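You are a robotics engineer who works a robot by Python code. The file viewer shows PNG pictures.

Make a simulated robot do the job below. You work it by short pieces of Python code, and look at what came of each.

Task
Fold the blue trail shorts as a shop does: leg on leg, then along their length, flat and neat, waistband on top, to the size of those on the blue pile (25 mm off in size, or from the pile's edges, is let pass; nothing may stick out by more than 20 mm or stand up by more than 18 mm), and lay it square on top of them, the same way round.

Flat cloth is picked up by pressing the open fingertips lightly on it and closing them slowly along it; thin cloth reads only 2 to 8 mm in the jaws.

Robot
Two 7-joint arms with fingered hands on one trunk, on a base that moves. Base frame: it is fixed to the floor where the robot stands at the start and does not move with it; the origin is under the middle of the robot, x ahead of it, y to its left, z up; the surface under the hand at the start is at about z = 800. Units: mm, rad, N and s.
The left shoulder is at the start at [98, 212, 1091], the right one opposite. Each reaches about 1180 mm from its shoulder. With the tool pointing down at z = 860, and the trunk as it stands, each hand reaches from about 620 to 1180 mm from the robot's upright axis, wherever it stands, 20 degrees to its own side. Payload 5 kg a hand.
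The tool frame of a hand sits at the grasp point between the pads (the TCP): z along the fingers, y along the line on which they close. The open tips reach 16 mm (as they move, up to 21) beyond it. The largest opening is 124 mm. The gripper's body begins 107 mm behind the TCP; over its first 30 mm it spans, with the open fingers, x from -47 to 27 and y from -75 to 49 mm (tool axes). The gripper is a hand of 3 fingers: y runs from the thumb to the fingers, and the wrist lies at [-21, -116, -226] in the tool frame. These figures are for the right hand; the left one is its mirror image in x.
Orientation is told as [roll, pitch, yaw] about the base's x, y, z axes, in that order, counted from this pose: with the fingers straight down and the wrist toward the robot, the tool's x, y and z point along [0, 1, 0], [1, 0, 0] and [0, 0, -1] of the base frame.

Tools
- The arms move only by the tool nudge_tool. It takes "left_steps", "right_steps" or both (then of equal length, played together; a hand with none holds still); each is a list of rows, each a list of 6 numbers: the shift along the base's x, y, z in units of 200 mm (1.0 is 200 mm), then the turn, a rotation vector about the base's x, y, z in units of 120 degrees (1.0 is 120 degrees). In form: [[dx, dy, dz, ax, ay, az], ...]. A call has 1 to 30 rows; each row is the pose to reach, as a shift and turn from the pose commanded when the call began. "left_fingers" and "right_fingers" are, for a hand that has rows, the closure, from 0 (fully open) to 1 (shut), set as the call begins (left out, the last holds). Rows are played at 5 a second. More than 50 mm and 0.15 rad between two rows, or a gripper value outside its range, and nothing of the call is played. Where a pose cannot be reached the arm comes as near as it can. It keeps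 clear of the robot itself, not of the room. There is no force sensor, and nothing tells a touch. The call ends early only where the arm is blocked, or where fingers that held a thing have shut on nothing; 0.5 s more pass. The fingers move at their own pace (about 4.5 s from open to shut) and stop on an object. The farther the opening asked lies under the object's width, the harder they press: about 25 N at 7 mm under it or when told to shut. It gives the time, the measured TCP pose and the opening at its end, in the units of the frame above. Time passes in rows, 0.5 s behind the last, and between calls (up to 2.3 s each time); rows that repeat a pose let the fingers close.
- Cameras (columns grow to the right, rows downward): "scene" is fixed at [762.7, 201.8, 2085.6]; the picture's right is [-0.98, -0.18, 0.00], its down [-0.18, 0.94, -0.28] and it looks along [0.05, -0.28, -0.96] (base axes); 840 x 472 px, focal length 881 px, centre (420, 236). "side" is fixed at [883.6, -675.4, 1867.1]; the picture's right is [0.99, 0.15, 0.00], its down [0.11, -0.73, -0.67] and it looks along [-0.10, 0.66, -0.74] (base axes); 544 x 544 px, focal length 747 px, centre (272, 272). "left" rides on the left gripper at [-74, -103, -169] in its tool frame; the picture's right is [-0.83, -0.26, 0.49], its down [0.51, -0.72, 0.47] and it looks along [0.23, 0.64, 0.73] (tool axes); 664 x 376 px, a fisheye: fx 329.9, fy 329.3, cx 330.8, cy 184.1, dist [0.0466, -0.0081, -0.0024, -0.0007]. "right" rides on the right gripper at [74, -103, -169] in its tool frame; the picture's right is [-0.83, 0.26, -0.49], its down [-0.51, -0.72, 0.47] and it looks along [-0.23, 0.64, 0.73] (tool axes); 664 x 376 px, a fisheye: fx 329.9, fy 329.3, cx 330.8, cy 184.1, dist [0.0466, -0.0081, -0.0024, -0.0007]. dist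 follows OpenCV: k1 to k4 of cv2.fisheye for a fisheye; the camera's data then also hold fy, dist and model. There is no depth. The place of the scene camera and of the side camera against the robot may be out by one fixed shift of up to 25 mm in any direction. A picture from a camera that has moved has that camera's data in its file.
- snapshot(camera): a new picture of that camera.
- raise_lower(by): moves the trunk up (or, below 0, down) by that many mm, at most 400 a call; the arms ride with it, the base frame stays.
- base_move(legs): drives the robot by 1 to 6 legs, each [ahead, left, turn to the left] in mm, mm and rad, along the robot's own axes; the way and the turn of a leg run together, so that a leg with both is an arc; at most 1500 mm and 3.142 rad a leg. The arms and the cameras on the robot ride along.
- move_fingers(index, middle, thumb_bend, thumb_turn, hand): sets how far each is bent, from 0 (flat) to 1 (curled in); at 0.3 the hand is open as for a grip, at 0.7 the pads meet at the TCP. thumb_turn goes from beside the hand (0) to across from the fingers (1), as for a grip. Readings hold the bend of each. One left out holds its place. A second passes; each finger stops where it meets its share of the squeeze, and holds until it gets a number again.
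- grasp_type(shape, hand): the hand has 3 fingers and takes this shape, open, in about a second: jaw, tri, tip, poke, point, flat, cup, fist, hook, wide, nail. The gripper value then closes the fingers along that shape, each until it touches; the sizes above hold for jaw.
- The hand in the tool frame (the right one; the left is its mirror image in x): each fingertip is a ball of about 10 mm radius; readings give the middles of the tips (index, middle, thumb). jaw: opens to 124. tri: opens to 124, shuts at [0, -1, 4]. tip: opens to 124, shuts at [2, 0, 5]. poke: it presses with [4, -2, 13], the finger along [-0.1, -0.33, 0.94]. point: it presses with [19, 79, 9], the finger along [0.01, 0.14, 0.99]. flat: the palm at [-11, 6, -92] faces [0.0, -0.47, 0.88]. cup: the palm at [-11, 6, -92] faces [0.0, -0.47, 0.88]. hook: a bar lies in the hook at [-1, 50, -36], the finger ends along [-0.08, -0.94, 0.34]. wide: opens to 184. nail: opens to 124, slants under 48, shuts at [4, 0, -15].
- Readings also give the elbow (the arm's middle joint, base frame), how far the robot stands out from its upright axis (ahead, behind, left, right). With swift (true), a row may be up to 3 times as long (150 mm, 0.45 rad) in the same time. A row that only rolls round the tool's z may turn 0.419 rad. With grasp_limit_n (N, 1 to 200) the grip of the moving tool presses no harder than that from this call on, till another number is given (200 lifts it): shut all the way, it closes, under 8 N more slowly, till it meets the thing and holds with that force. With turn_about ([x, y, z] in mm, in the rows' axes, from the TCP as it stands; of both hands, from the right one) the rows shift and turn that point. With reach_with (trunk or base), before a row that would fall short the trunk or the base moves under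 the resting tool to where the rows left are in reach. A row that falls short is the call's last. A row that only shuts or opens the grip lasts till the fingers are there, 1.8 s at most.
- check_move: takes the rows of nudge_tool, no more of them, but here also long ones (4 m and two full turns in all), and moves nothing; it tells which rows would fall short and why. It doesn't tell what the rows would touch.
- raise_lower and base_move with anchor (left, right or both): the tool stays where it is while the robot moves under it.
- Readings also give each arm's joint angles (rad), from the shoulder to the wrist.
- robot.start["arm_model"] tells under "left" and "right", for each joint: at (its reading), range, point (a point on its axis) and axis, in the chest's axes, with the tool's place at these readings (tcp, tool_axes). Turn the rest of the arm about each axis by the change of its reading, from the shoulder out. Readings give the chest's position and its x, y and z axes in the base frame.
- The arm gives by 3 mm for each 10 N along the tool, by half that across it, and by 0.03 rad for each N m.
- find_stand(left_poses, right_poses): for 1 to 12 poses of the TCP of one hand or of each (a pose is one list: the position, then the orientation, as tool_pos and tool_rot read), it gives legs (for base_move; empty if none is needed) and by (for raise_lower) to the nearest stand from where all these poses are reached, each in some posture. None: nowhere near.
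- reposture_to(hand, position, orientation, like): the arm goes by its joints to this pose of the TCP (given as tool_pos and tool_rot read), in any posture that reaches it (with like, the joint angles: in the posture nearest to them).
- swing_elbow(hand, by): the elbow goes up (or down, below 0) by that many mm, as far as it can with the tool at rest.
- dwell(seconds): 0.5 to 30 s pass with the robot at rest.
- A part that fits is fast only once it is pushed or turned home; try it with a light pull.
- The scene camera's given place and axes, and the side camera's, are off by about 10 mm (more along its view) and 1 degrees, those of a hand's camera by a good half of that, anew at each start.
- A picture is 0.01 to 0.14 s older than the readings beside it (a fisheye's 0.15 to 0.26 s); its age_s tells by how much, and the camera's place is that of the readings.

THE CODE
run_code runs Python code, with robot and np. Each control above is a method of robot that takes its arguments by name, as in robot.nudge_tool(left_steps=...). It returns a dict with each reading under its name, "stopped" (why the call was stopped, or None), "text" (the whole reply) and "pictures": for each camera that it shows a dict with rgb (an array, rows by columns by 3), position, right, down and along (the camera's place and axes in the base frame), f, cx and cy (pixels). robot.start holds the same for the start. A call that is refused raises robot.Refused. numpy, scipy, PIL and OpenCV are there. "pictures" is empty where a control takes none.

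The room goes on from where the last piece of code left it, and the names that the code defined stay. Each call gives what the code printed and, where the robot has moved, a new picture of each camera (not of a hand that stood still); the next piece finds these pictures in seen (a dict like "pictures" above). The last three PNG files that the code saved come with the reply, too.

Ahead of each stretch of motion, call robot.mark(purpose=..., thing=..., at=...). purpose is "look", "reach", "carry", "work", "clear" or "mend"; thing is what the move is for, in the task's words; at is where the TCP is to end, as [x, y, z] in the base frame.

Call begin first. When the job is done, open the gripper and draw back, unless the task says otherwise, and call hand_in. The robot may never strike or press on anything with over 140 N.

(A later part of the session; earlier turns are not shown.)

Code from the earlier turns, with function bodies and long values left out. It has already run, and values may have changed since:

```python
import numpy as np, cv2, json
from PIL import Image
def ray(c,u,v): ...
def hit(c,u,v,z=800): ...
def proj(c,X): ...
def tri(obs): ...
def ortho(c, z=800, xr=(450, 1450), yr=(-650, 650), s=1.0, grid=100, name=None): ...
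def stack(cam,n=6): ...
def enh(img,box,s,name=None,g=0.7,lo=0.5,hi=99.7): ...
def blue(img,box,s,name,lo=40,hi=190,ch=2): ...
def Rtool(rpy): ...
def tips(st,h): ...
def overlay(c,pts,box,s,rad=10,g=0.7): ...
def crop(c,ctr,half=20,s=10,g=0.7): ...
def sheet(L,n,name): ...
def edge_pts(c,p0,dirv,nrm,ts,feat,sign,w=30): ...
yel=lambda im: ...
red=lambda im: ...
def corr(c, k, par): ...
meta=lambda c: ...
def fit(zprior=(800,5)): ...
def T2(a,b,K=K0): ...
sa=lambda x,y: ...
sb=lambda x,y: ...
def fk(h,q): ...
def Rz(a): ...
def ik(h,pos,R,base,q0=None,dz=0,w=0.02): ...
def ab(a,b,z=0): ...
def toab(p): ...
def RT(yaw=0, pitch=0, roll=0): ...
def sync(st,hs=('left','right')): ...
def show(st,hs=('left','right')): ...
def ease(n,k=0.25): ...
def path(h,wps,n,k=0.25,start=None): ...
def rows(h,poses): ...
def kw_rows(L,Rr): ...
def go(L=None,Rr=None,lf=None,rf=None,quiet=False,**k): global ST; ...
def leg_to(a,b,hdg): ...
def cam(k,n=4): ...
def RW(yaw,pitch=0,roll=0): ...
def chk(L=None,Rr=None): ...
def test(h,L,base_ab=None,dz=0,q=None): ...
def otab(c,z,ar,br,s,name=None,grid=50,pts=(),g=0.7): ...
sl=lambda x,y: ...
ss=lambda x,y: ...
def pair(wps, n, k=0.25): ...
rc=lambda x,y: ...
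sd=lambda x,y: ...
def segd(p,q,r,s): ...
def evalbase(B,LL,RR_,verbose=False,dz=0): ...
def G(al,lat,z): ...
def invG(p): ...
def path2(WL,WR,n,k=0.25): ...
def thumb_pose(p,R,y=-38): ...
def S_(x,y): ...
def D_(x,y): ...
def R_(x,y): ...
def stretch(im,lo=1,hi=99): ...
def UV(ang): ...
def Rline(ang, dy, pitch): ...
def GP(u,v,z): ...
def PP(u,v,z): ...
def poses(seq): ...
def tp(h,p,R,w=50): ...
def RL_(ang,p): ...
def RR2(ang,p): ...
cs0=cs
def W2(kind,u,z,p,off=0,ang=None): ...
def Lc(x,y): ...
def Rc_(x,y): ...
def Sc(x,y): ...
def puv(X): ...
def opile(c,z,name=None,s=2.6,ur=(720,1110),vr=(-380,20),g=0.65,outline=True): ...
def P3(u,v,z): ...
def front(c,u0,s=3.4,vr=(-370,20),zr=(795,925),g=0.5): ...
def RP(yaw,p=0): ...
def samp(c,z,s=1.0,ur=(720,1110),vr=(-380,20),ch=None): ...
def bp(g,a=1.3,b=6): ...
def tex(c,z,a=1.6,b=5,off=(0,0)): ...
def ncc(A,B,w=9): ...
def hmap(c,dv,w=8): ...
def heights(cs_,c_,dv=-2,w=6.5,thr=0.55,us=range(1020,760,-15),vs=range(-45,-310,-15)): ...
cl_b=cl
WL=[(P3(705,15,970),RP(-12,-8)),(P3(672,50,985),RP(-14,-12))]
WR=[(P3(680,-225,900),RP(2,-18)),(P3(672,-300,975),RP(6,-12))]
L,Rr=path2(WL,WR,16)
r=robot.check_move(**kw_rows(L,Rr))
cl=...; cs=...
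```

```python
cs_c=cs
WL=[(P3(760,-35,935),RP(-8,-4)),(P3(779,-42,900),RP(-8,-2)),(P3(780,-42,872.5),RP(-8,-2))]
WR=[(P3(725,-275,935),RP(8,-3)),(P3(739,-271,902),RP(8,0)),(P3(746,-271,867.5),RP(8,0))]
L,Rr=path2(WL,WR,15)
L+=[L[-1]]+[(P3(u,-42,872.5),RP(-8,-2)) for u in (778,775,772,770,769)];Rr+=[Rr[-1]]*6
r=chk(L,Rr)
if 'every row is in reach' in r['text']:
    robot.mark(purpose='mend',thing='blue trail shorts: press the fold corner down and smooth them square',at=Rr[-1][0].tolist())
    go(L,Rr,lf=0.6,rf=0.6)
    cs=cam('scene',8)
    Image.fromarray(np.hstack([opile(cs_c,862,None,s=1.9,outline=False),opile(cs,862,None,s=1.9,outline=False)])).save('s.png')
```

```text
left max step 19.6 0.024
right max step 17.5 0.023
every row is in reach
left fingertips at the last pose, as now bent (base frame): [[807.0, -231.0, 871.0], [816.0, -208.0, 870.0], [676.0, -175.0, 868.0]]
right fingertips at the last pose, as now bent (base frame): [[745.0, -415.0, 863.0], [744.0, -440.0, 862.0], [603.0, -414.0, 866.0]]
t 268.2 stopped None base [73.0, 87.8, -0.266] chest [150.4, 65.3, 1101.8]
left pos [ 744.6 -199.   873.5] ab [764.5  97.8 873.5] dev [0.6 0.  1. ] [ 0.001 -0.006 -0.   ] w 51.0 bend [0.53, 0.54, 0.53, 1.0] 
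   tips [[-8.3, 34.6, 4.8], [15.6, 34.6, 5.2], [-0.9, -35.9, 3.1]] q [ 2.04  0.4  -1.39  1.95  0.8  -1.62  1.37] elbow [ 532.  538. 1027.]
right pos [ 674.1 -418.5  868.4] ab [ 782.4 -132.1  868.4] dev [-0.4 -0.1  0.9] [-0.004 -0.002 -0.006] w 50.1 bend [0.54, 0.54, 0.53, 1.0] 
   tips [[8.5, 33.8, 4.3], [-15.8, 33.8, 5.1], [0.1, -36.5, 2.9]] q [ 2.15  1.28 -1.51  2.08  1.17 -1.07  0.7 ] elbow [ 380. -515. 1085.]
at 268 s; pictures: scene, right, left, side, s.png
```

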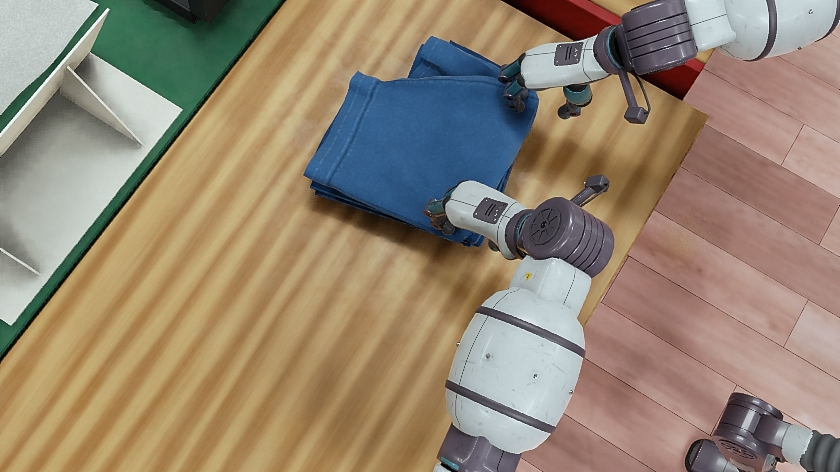

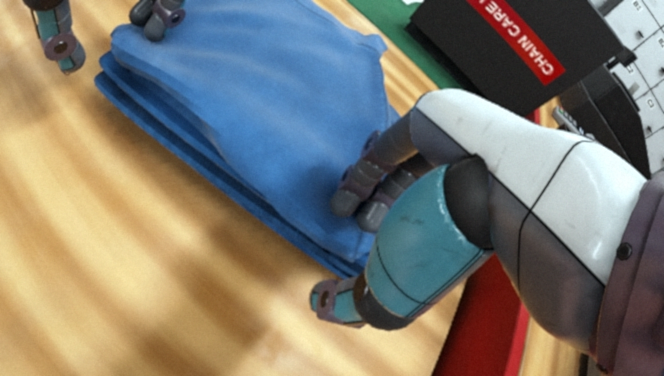

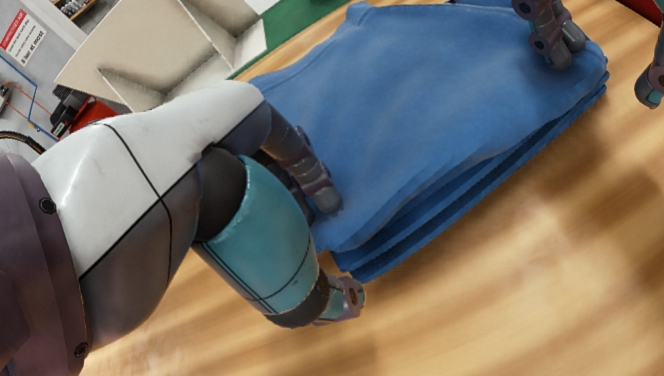

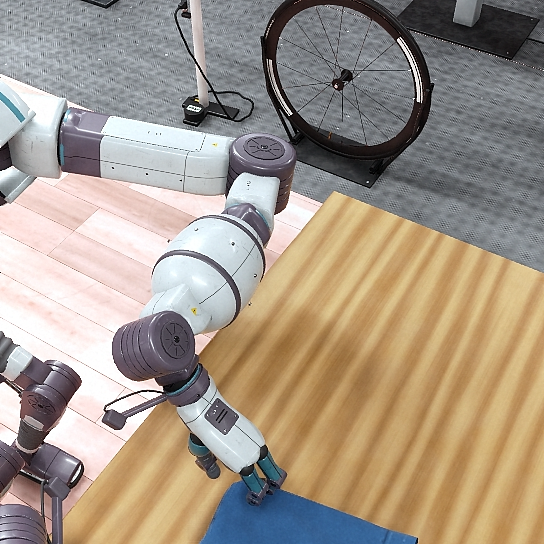

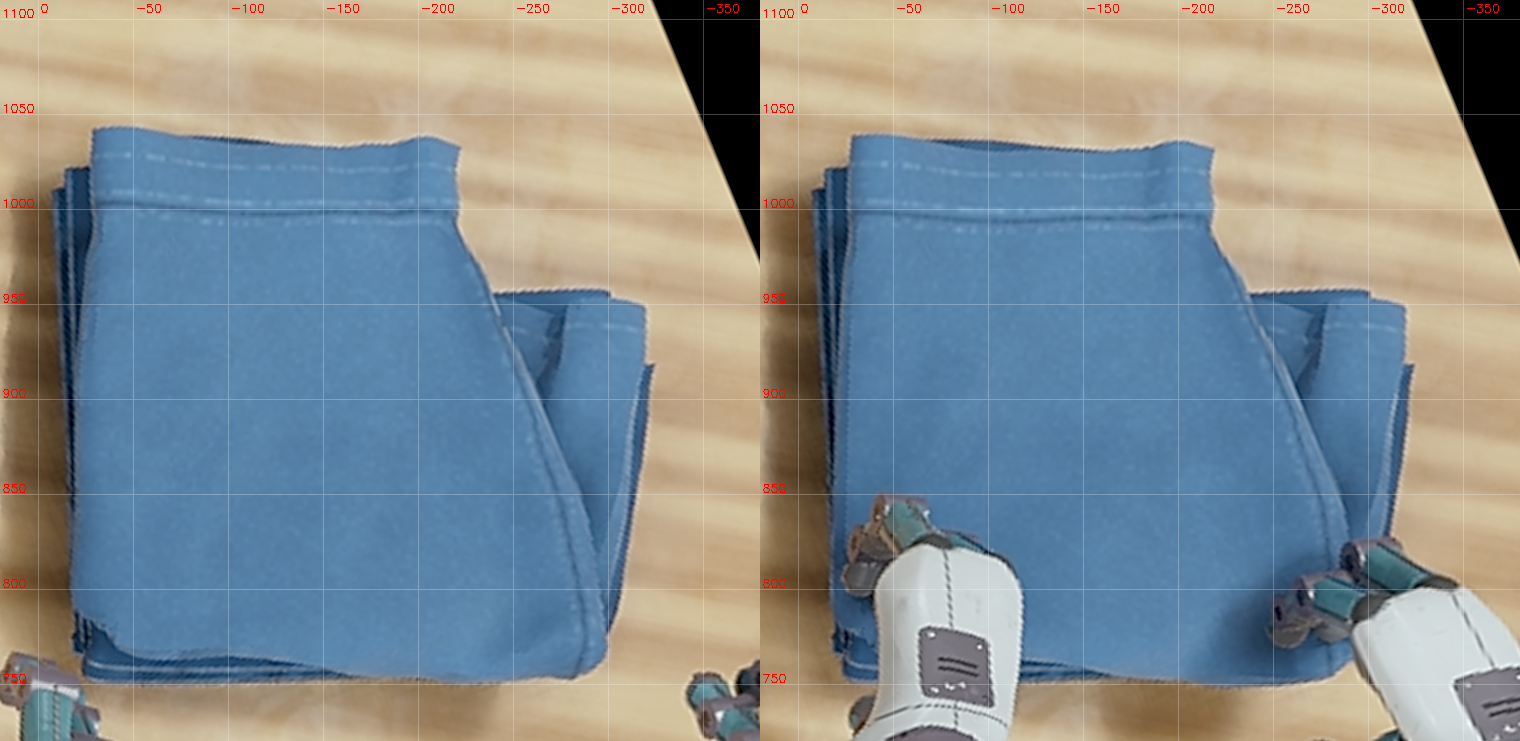

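```python
WL=[(P3(768,-42,900),RP(-8,-2))];WR=[(P3(746,-271,896),RP(8,0))]
robot.mark(purpose='clear',thing='folded blue trail shorts on the pile',at=P3(672,-300,975).tolist())
L=[(P3(769,-42,z),RP(-8,-2)) for z in (876,884,896)];Rr=[(P3(746,-271,z),RP(8,0)) for z in (871,879,891)]
go(L,Rr,quiet=True)
WL=[(P3(750,-28,945),RP(-9,-4)),(P3(672,50,985),RP(-14,-12))]
WR=[(P3(732,-275,940),RP(8,-3)),(P3(672,-300,975),RP(6,-12))]
L,Rr=path2(WL,WR,13,k=0.15)
go(L,Rr,lf=0,rf=0)
cs=cam('scene',24);cl=cam('left',24);cr=cam('right',24)
heights(cs,cl,vs=range(-30,-320,-15),us=range(1020,745,-15));heights(cs,cr,vs=range(-30,-320,-15),us=range(1020,745,-15))
Image.fromarray(np.hstack([opile(cs0,841,None,s=2.0,ur=(730,1070),vr=(-360,0),outline=False),opile(cs,858,None,s=2.0,ur=(730,1070),vr=(-360,0),outline=False)])).save('s.png')
Image.fromarray(np.hstack([opile(cl,866,None,s=1.9,outline=False),opile(cr,866,None,s=1.9,outline=False)])).save('h.png')
```

```text
t 272.5 stopped None base [73.0, 87.8, -0.266] chest [150.4, 65.3, 1102.5]
left pos [668.6 -89.  984.8] ab [652.5 170.8 984.8] dev [ 0.7  0.1 -0.2] [-0.001 -0.006 -0.004] w 122.4 bend [0.3, 0.3, 0.3, 0.97] 
   tips [[-8.8, 71.0, 3.4], [15.7, 72.0, 5.4], [-0.1, -72.5, 1.8]] q [ 2.13  0.63 -1.26  2.36  0.86 -1.7   1.38] elbow [ 476.  632. 1074.]
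right pos [ 596.1 -432.   975.1] ab [ 715.3 -174.1  975.1] dev [ 0.  -0.4  0.1] [ 0.002  0.001 -0.002] w 117.0 bend [0.3, 0.3, 0.33, 0.98] 
   tips [[8.3, 70.9, 4.0], [-16.1, 71.2, 5.1], [0.3, -72.0, 1.6]] q [ 2.21  1.53 -1.38  2.29  1.19 -1.04  0.72] elbow [ 268. -557. 1099.]
      -30  -45  -60  -75  -90 -105 -120 -135 -150 -165 -180 -195 -210 -225 -240 -255 -270 -285 -300 -315
1020  848  875    .    .    .    .  890  859  888  876  884  883    .  894  875  895  863  895  885  858
1005    .  874    .  889  889  868  870  871    .  895    .    .  889  889  888  888  858  858  858  858
 990  858  873  870  868  867  867  868  870    .    .    .    .  876  888  888  887  886  857  857  858
 975  861    .    .  867  866  866  867  869  870    .    .  871  877    .  881    .    .    .  884  884
 960  862  871  870  868    .    .  866  866  867  867  867  869    .  897    .  878    .    .    .    .
 945  862  871    .  870    .    .  867  866  866  866  867    .  871    .    .  890    .    .  890    .
 930  860  871    .  871  870    .  868    .    .  869    .  868  887  873    .    .  870  867    .  899
 915  860  869  870  871  871  870  869  869  870  870  870    .  869  887    .    .  872    .    .    .
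 900  860  869  871  872  872  870  869  869  870  870  869  868  869  871    .  876  875    .    .  861
 885  865  870  871  873    .  870  868  869  869  869  868  867  867  871    .  876  875  874    .  855
 870  870  872  872  871  870    .  868  868  868  868  868  867    .  869  876  875  875  861    .    .
 855  873  872  870  871  871    .  868    .    .  869  868  868  868  868  870  876  875  874    .  899
 840  874  873  871    .    .  869    .    .  871  870  868  867  867  867  868  875  875  874  873  899
 825  864  873  872  872  871    .    .    .  873  871  869    .    .    .  867  874  874  873  856  858
 810  873  874  874  873  873  875  875    .  874    .    .    .    .    .    .  872  873    .    .  879
 795  871    .    .  876    .    .    .    .    .    .    .    .    .    .    .    .  873  872    .  880
 780    .    .  877    .  883    .    .  881  881  880    .  879    .    .    .    .  874    .    .  885
 765    .  864    .    .    .    .    .  873  874    .  858  856  873  870  868    .  874    .    .    .
 750    .    .  861  860  860  860  861  860  860    .    .  850  852  853  853    .    .  899  899  855
      -30  -45  -60  -75  -90 -105 -120 -135 -150 -165 -180 -195 -210 -225 -240 -255 -270 -285 -300 -315
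1020    .    .    .    .  894  893    .    .  899    .    .  884    .  897  857  858  865  865  887    .
1005    .  872  870  892  865  865    .  869    .    .    .    .    .  891  891  890  890  857  857    .
 990    .  870  868  865  864  864  865  867    .    .    .    .    .  869  890  890  879  889  888    .
 975    .    .    .  865    .  863  863  865  867    .    .  868  871  879  859    .    .    .    .    .
 960    .  867  867  865    .    .    .  863  864  865  864  865  858  858    .  878    .  898    .    .
 945    .  867    .    .    .    .  865  864  863  863  864    .    .  854    .  891    .  866    .    .
 930    .    .    .    .    .    .  865    .    .    .  867  866  867  867    .    .    .    .    .    .
 915    .    .  867  868  869    .    .    .  898  867  867  866  866  868  864    .    .    .    .    .
 900    .    .    .    .  869  866  865    .    .  867  867  865  866  868  874  864  870    .    .  866
 885    .    .    .    .    .    .  866    .  866  866  866  865  864  868  875  875  871  872  869  866
 870    .    .    .    .    .    .    .  865  865  865  865  864    .  867  882  874  873  869  870  862
 855  861  868  868    .    .    .  866    .    .  866  865  865  864  865  867  872  874  874  848    .
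 840    .    .    .    .    .    .    .    .    .  867  866  865  864  865  866  872  874  868  860    .
 825    .    .    .    .    .    .    .    .  870  869  867    .    .    .  866  882  872  866  862    .
 810    .    .    .    .    .    .    .    .    .    .  870    .    .    .    .  889  872  868  860  889
 795    .    .  873  872    .    .    .    .    .    .    .    .    .    .    .    .  872  871  862  887
 780    .    .  875    .  879  880    .  878    .    .    .    .    .  871  868  876  873  872  864  892
 765    .    .    .    .  880    .  867  871  871  860    .  855  871  869  866  878  874    .    .  894
 750    .    .    .  858  858  858  858  858  857    .    .  855  849  851  851    .    .    .    .    .
at 275 s; pictures: scene, right, left, side, s.png, h.png
```

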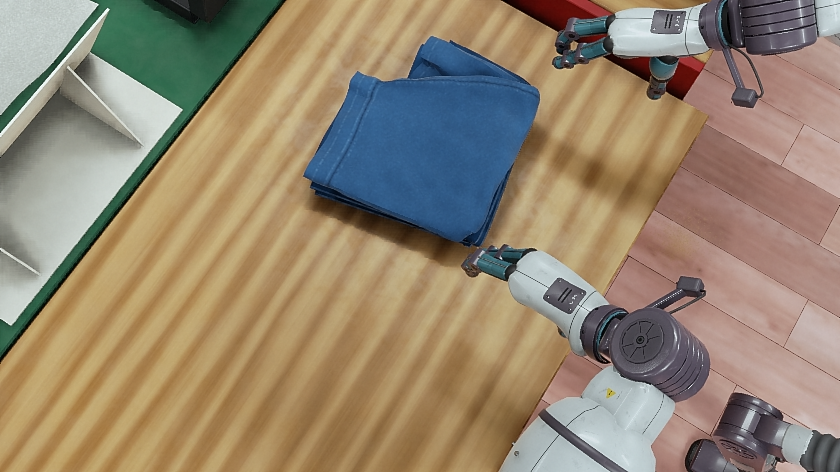

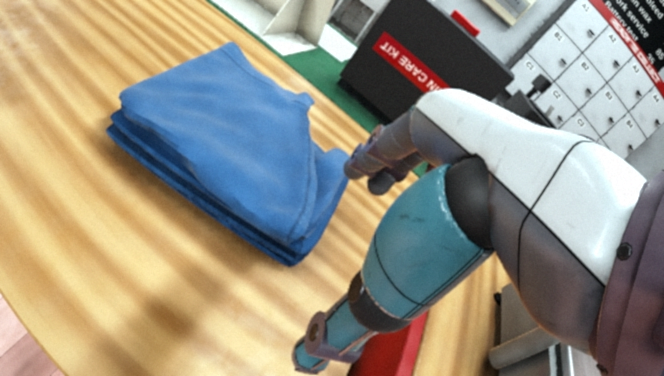

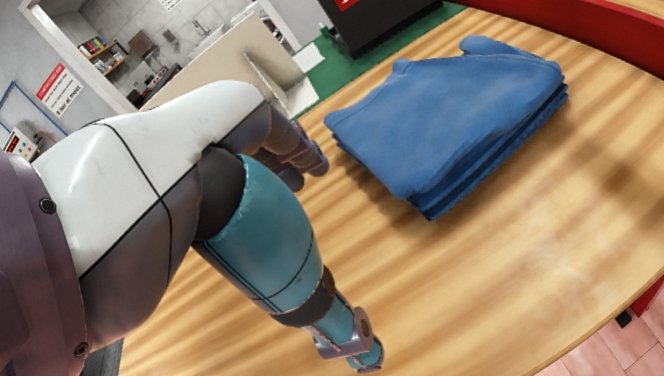

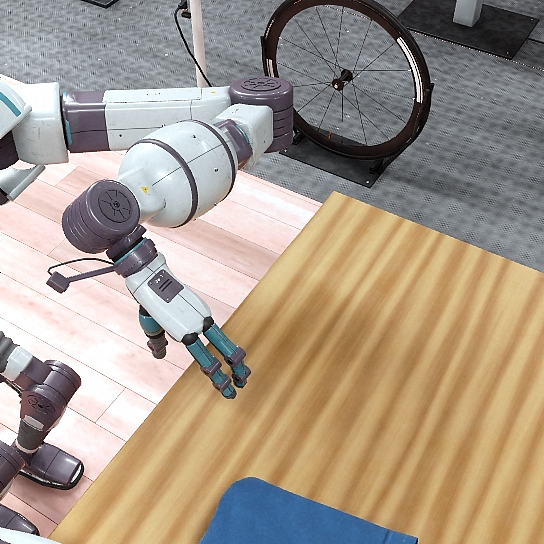

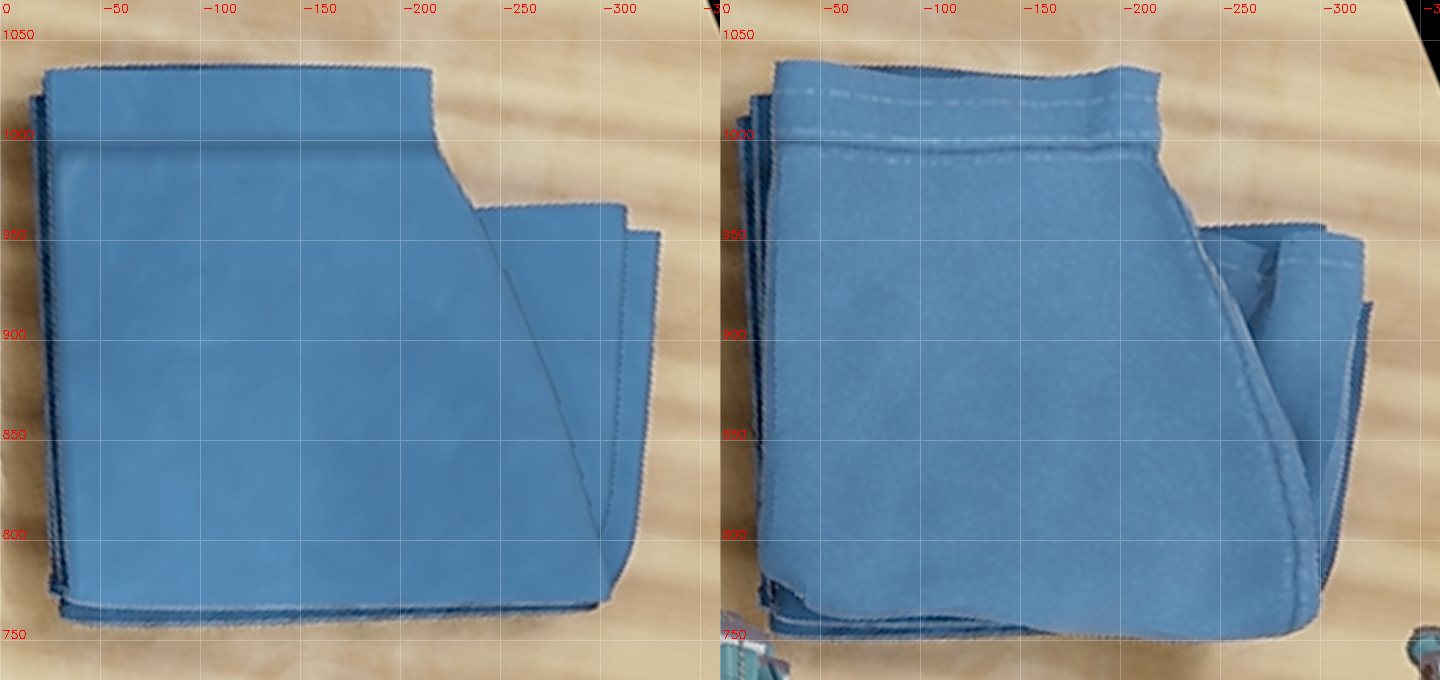

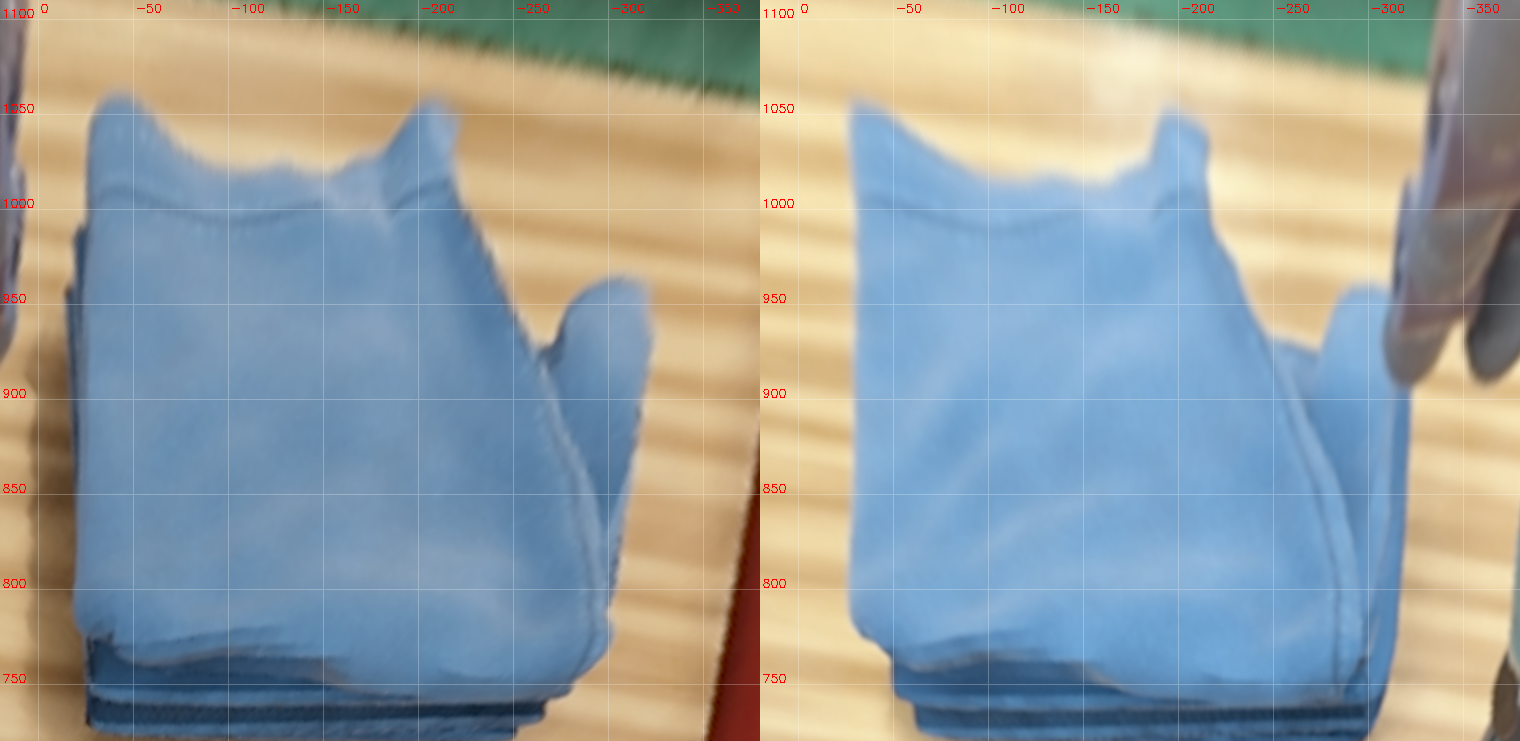

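```python
WL=[(P3(900,-20,950),RP(-9,-4)),(P3(982,-46,908),RP(-8,0)),(P3(984,-47,871.5),RP(-8,0))]
WR=[(P3(725,-175,940),RP(8,-5)),(P3(746,-131,905),RP(6,0)),(P3(748,-130,867),RP(6,0))]
L,Rr=path2(WL,WR,18)
L+=[L[-1]]+[(P3(984,-47,z),RP(-8,0)) for z in (875,884,897)];Rr+=[Rr[-1]]+[(P3(748,-130,z),RP(6,0)) for z in (871,880,893)]
r=chk(L,Rr)
if 'every row is in reach' in r['text']:
    robot.mark(purpose='work',thing='blue trail shorts: pat the fold and the waist corner flat',at=P3(748,-130,867).tolist())
    go(L,Rr,lf=0.65,rf=0.62)
    WL=[(P3(930,-20,955),RP(-9,-4)),(P3(672,50,985),RP(-14,-12))]
    WR=[(P3(732,-165,940),RP(7,-3)),(P3(672,-300,975),RP(6,-12))]
    L,Rr=path2(WL,WR,15,k=0.18)
    r=robot.check_move(**kw_rows(L,Rr))
    if 'every row is in reach' in r['text']:
        robot.mark(purpose='clear',thing='folded blue trail shorts on the pile',at=Rr[-1][0].tolist())
        go(L,Rr,lf=0,rf=0)
        cs=cam('scene',24);cl=cam('left',24);cr=cam('right',24)
        heights(cs,cl,vs=range(-30,-320,-15),us=range(1020,745,-15));heights(cs,cr,vs=range(-30,-320,-15),us=range(1020,745,-15))
        Image.fromarray(np.hstack([opile(cs0,841,None,s=2.0,ur=(730,1070),vr=(-360,0),outline=False),opile(cs,858,None,s=2.0,ur=(730,1070),vr=(-360,0),outline=False)])).save('s.png')
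        Image.fromarray(np.hstack([opile(cl,866,None,s=1.9,outline=False),opile(cr,866,None,s=1.9,outline=False)])).save('h.png')
    else: print(r['text'])
```

```text
left max step 32.2 0.020
right max step 19.1 0.026
every row is in reach
left fingertips at the last pose, as now bent (base frame): [[1017.0, -281.0, 893.0], [1026.0, -258.0, 892.0], [885.0, -224.0, 895.0]]
right fingertips at the last pose, as now bent (base frame): [[777.0, -280.0, 889.0], [774.0, -305.0, 888.0], [634.0, -274.0, 891.0]]
t 282.2 stopped None base [72.9, 87.8, -0.266] chest [150.3, 65.3, 1101.7]
left pos [ 953.1 -248.1  897.1] ab [976.1 131.3 897.1] dev [-0.3 -0.   0.1] [ 0.002 -0.003  0.001] w 43.4 bend [0.56, 0.56, 0.56, 1.0] 
   tips [[-8.0, 30.4, 4.0], [16.1, 31.2, 4.5], [-0.7, -33.4, 4.3]] q [ 2.11  0.25 -1.35  1.3   0.9  -1.36  0.96] elbow [ 562.  469. 1054.]
right pos [ 705.3 -280.7  892.9] ab [759.1   7.3 892.9] dev [-0.1  0.1 -0.1] [-0.005  0.001 -0.004] w 47.3 bend [0.55, 0.55, 0.55, 1.0] 
   tips [[9.7, 32.2, 5.0], [-16.0, 32.1, 4.5], [-0.6, -36.0, 3.7]] q [ 2.2   1.04 -1.51  2.15  1.06 -1.26  1.02] elbow [ 476. -450. 1093.]
t 285.5 stopped None base [73.0, 87.8, -0.266] chest [150.4, 65.3, 1102.2]
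left pos [668.1 -88.4 984.5] ab [651.8 171.2 984.5] dev [ 0.2  0.7 -0.5] [-0.004 -0.003  0.003] w 117.3 bend [0.3, 0.3, 0.34, 0.97] 
   tips [[-9.2, 71.6, 4.3], [16.7, 72.6, 5.6], [0.1, -72.0, 1.6]] q [ 2.14  0.63 -1.26  2.36  0.86 -1.7   1.39] elbow [ 476.  633. 1077.]
right pos [ 595.8 -432.2  975. ] ab [ 715.1 -174.4  975. ] dev [-0.3 -0.6  0. ] [-0.003  0.006 -0.002] w 118.2 bend [0.3, 0.3, 0.34, 0.97] 
   tips [[9.2, 70.8, 4.3], [-16.2, 70.6, 5.5], [0.0, -73.1, 2.7]] q [ 2.24  1.53 -1.4   2.3   1.18 -1.04  0.72] elbow [ 269. -556. 1099.]
      -30  -45  -60  -75  -90 -105 -120 -135 -150 -165 -180 -195 -210 -225 -240 -255 -270 -285 -300 -315
1020  848    .    .  874    .    .  890  859  888  875  884  883    .  894  895  895  863  895  857  858
1005    .  870  868  890  889  868  870  872    .  895    .    .  889  889  888  888  858  858  858  858
 990  857  869  867  867  866  867  868  880    .    .    .    .    .  889  888  887  885  857  857  858
 975  857    .    .  866  866  866  867  869  869    .    .  871  877    .  881    .    .    .  885  884
 960  860  869    .  868    .    .  866  866  867  867  867  869    .  897    .  878    .    .    .    .
 945  861  869  869  869    .    .  867  866  866  866  866    .  871    .    .  890    .    .    .    .
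 930  857  869  869  870    .    .  868    .  867  869    .    .  887    .    .    .  871  867    .  899
 915  856  868  869  871  872    .  869  869  870  870    .    .  869  870    .    .  872    .    .    .
 900  856  869  870  873  872  870  869  869  870  870  869  867  868  871    .  876  875    .    .  859
 885  861  870  871  872  870  870  868  869  869  869  868  867  867  871    .  876  875  860    .  855
 870  872  871  871  871  869  870  868  868  868  868  867  867    .  869  875  875  875  861    .    .
 855  873  872  870    .    .  869  868  868    .    .  867  867  868  868  869  875  876  858    .  899
 840  874  873  871    .    .  870    .    .  871  871  868  867  867  867  869  876  876  874  873  899
 825  859  873  873  873  871    .    .  874  874  872    .  868    .    .  867  874  874  873  856  858
 810  862  875  875  873  873  874  875  875  876  874    .    .    .    .    .  872  874    .    .  879
 795  862    .  877  876    .    .    .    .    .  877    .    .    .    .    .    .  874  873    .  880
 780    .  865  878    .  882  881    .  879  879  879    .    .    .    .    .    .  874    .    .  885
 765    .  864    .    .  882    .  866  869  872    .    .  852  872  870  851    .  874    .    .  884
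 750    .    .  860  860  860  860  861  860    .    .  851  852  853  854  853    .    .  899  899  855
      -30  -45  -60  -75  -90 -105 -120 -135 -150 -165 -180 -195 -210 -225 -240 -255 -270 -285 -300 -315
1020  864    .    .  875  875    .    .  858  899    .    .  884    .  897  857  897  865  865  865    .
1005    .  867  866  891  874  865    .  869    .    .    .    .    .  891  891  856  890  858  858    .
 990    .  866  865  864  864  864  865  867    .    .    .    .    .  870  891  891  890  879  889    .
 975    .    .    .  864    .  863  864  865  866    .    .  869  871  880  859    .    .    .    .    .
 960    .    .    .    .  865    .  864  863  864  864  863    .  859  858    .  848    .  898    .    .
 945    .  865    .    .    .    .  864  864  863  863    .    .  868  855    .  891    .  867    .    .
 930    .  866    .    .    .    .  865    .    .    .    .  866  867  858    .    .    .    .    .    .
 915    .  864    .  869  868    .    .    .    .  867  867  866  866  868  863    .    .    .    .    .
 900    .  865    .    .  868  866    .  866    .  867  867  865  865  868  874  865  864    .    .  866
 885    .    .    .    .    .    .    .  866  866  866  866  865  865  868  875  876  872  872  868  866
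 870    .    .    .    .    .    .  866  865  865  865  865  865  865  867  895  874  874  876  869  862
 855  861    .  867    .    .    .  866    .  865  866  865  865  865  866  899  873  874  873  848  858
 840    .    .    .    .    .    .    .    .    .  867  866  865  864  864  865  873  874  870  861    .
 825    .    .    .  869    .    .    .    .    .  870  868  866    .  865  866  883  873  868  862    .
 810    .    .    .  870  869    .    .  873  872  871    .    .    .    .    .  889  873  868  862  890
 795    .    .  873  872    .    .    .  875  876  875    .    .    .    .    .  868  873  872  862  888
 780    .    .  875    .  878    .    .  876  876  877    .  877    .    .  868  877  874  873  866  892
 765    .    .    .    .  879  864  864  867  869  861    .  853  870  869  849  878  875    .    .  894
 750    .    .  860  858  858  858  859  858    .    .    .  852  851  851  851    .    .  861    .    .
at 288 s; pictures: scene, left, side, s.png, h.png
```

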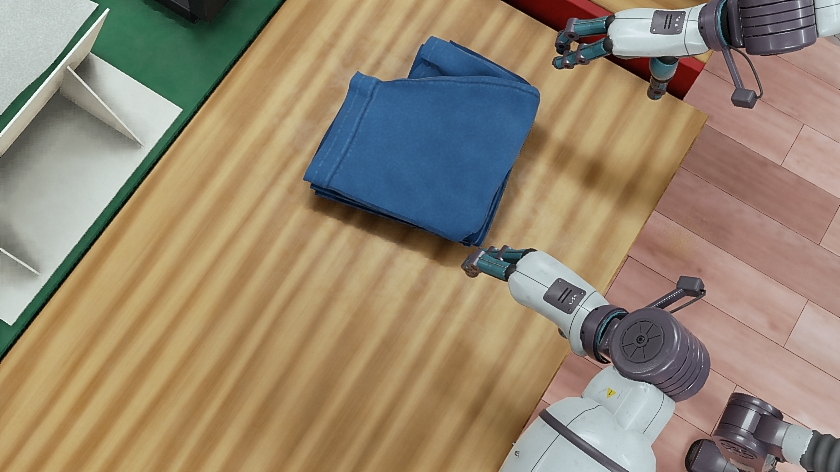

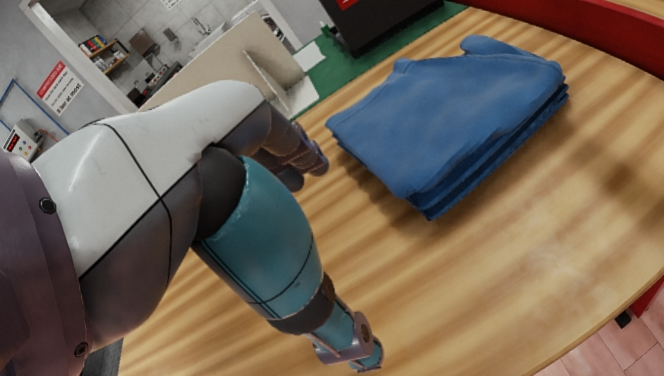

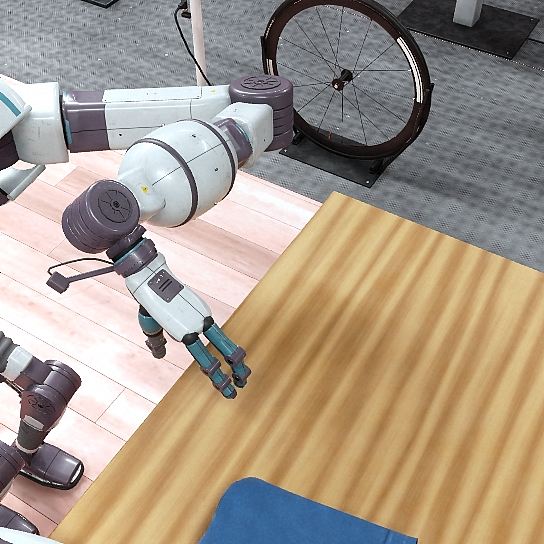

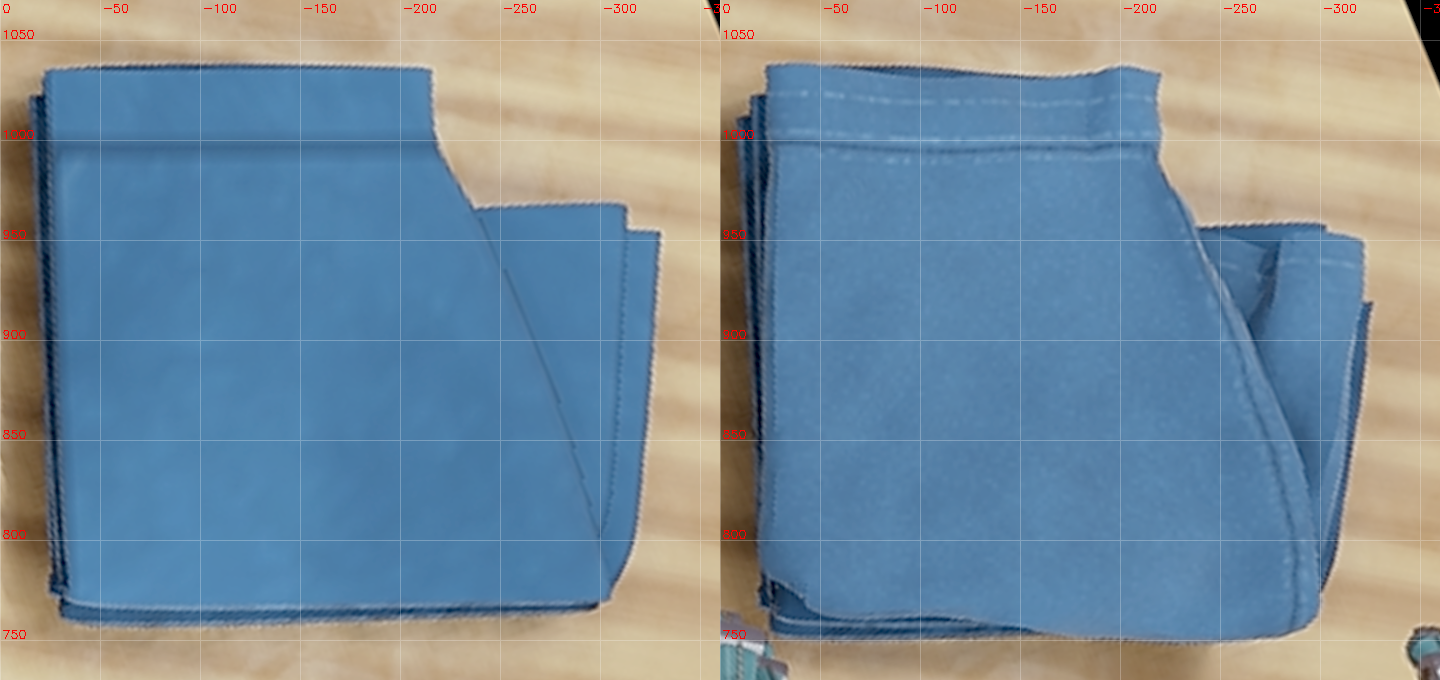

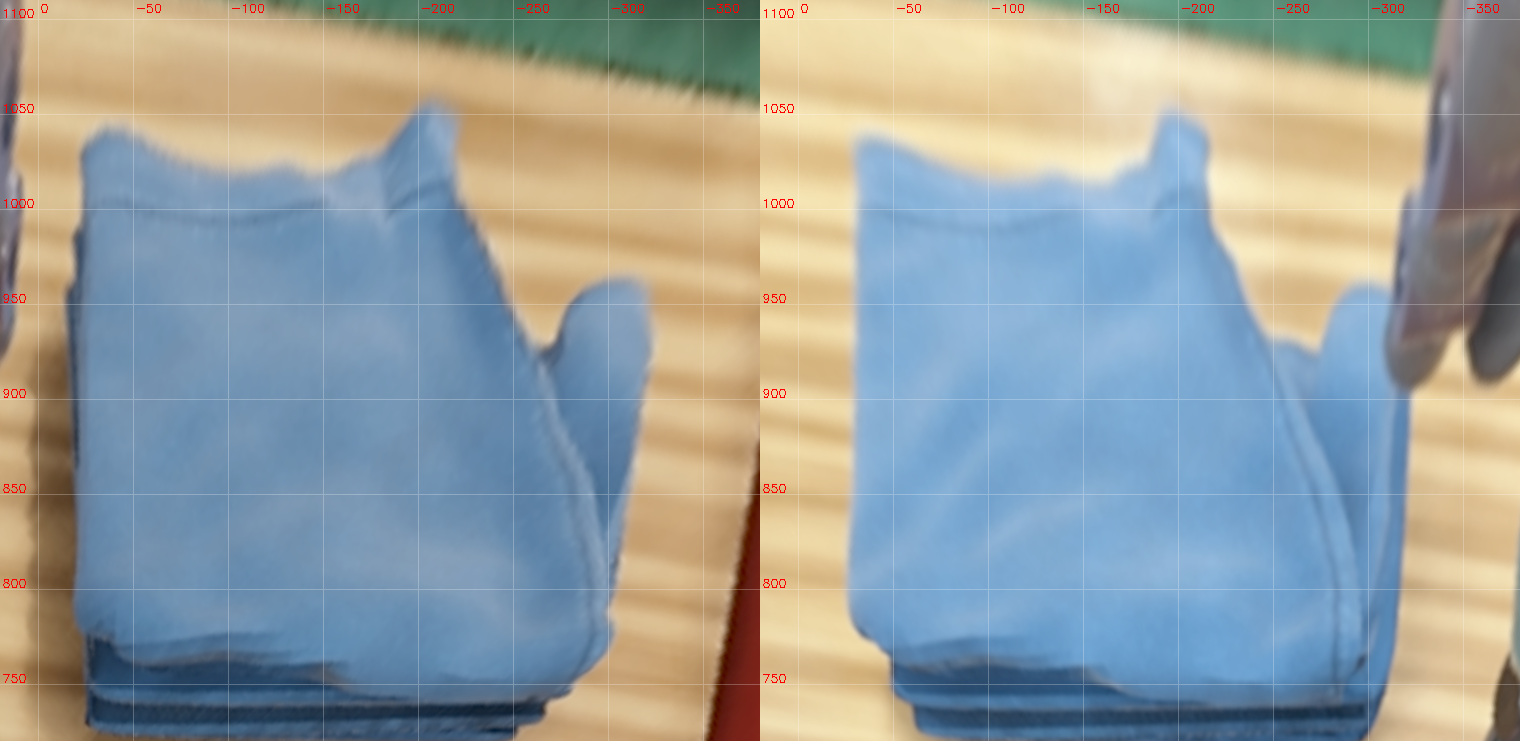

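Request:
hand_in()

```text
Handed in.
```

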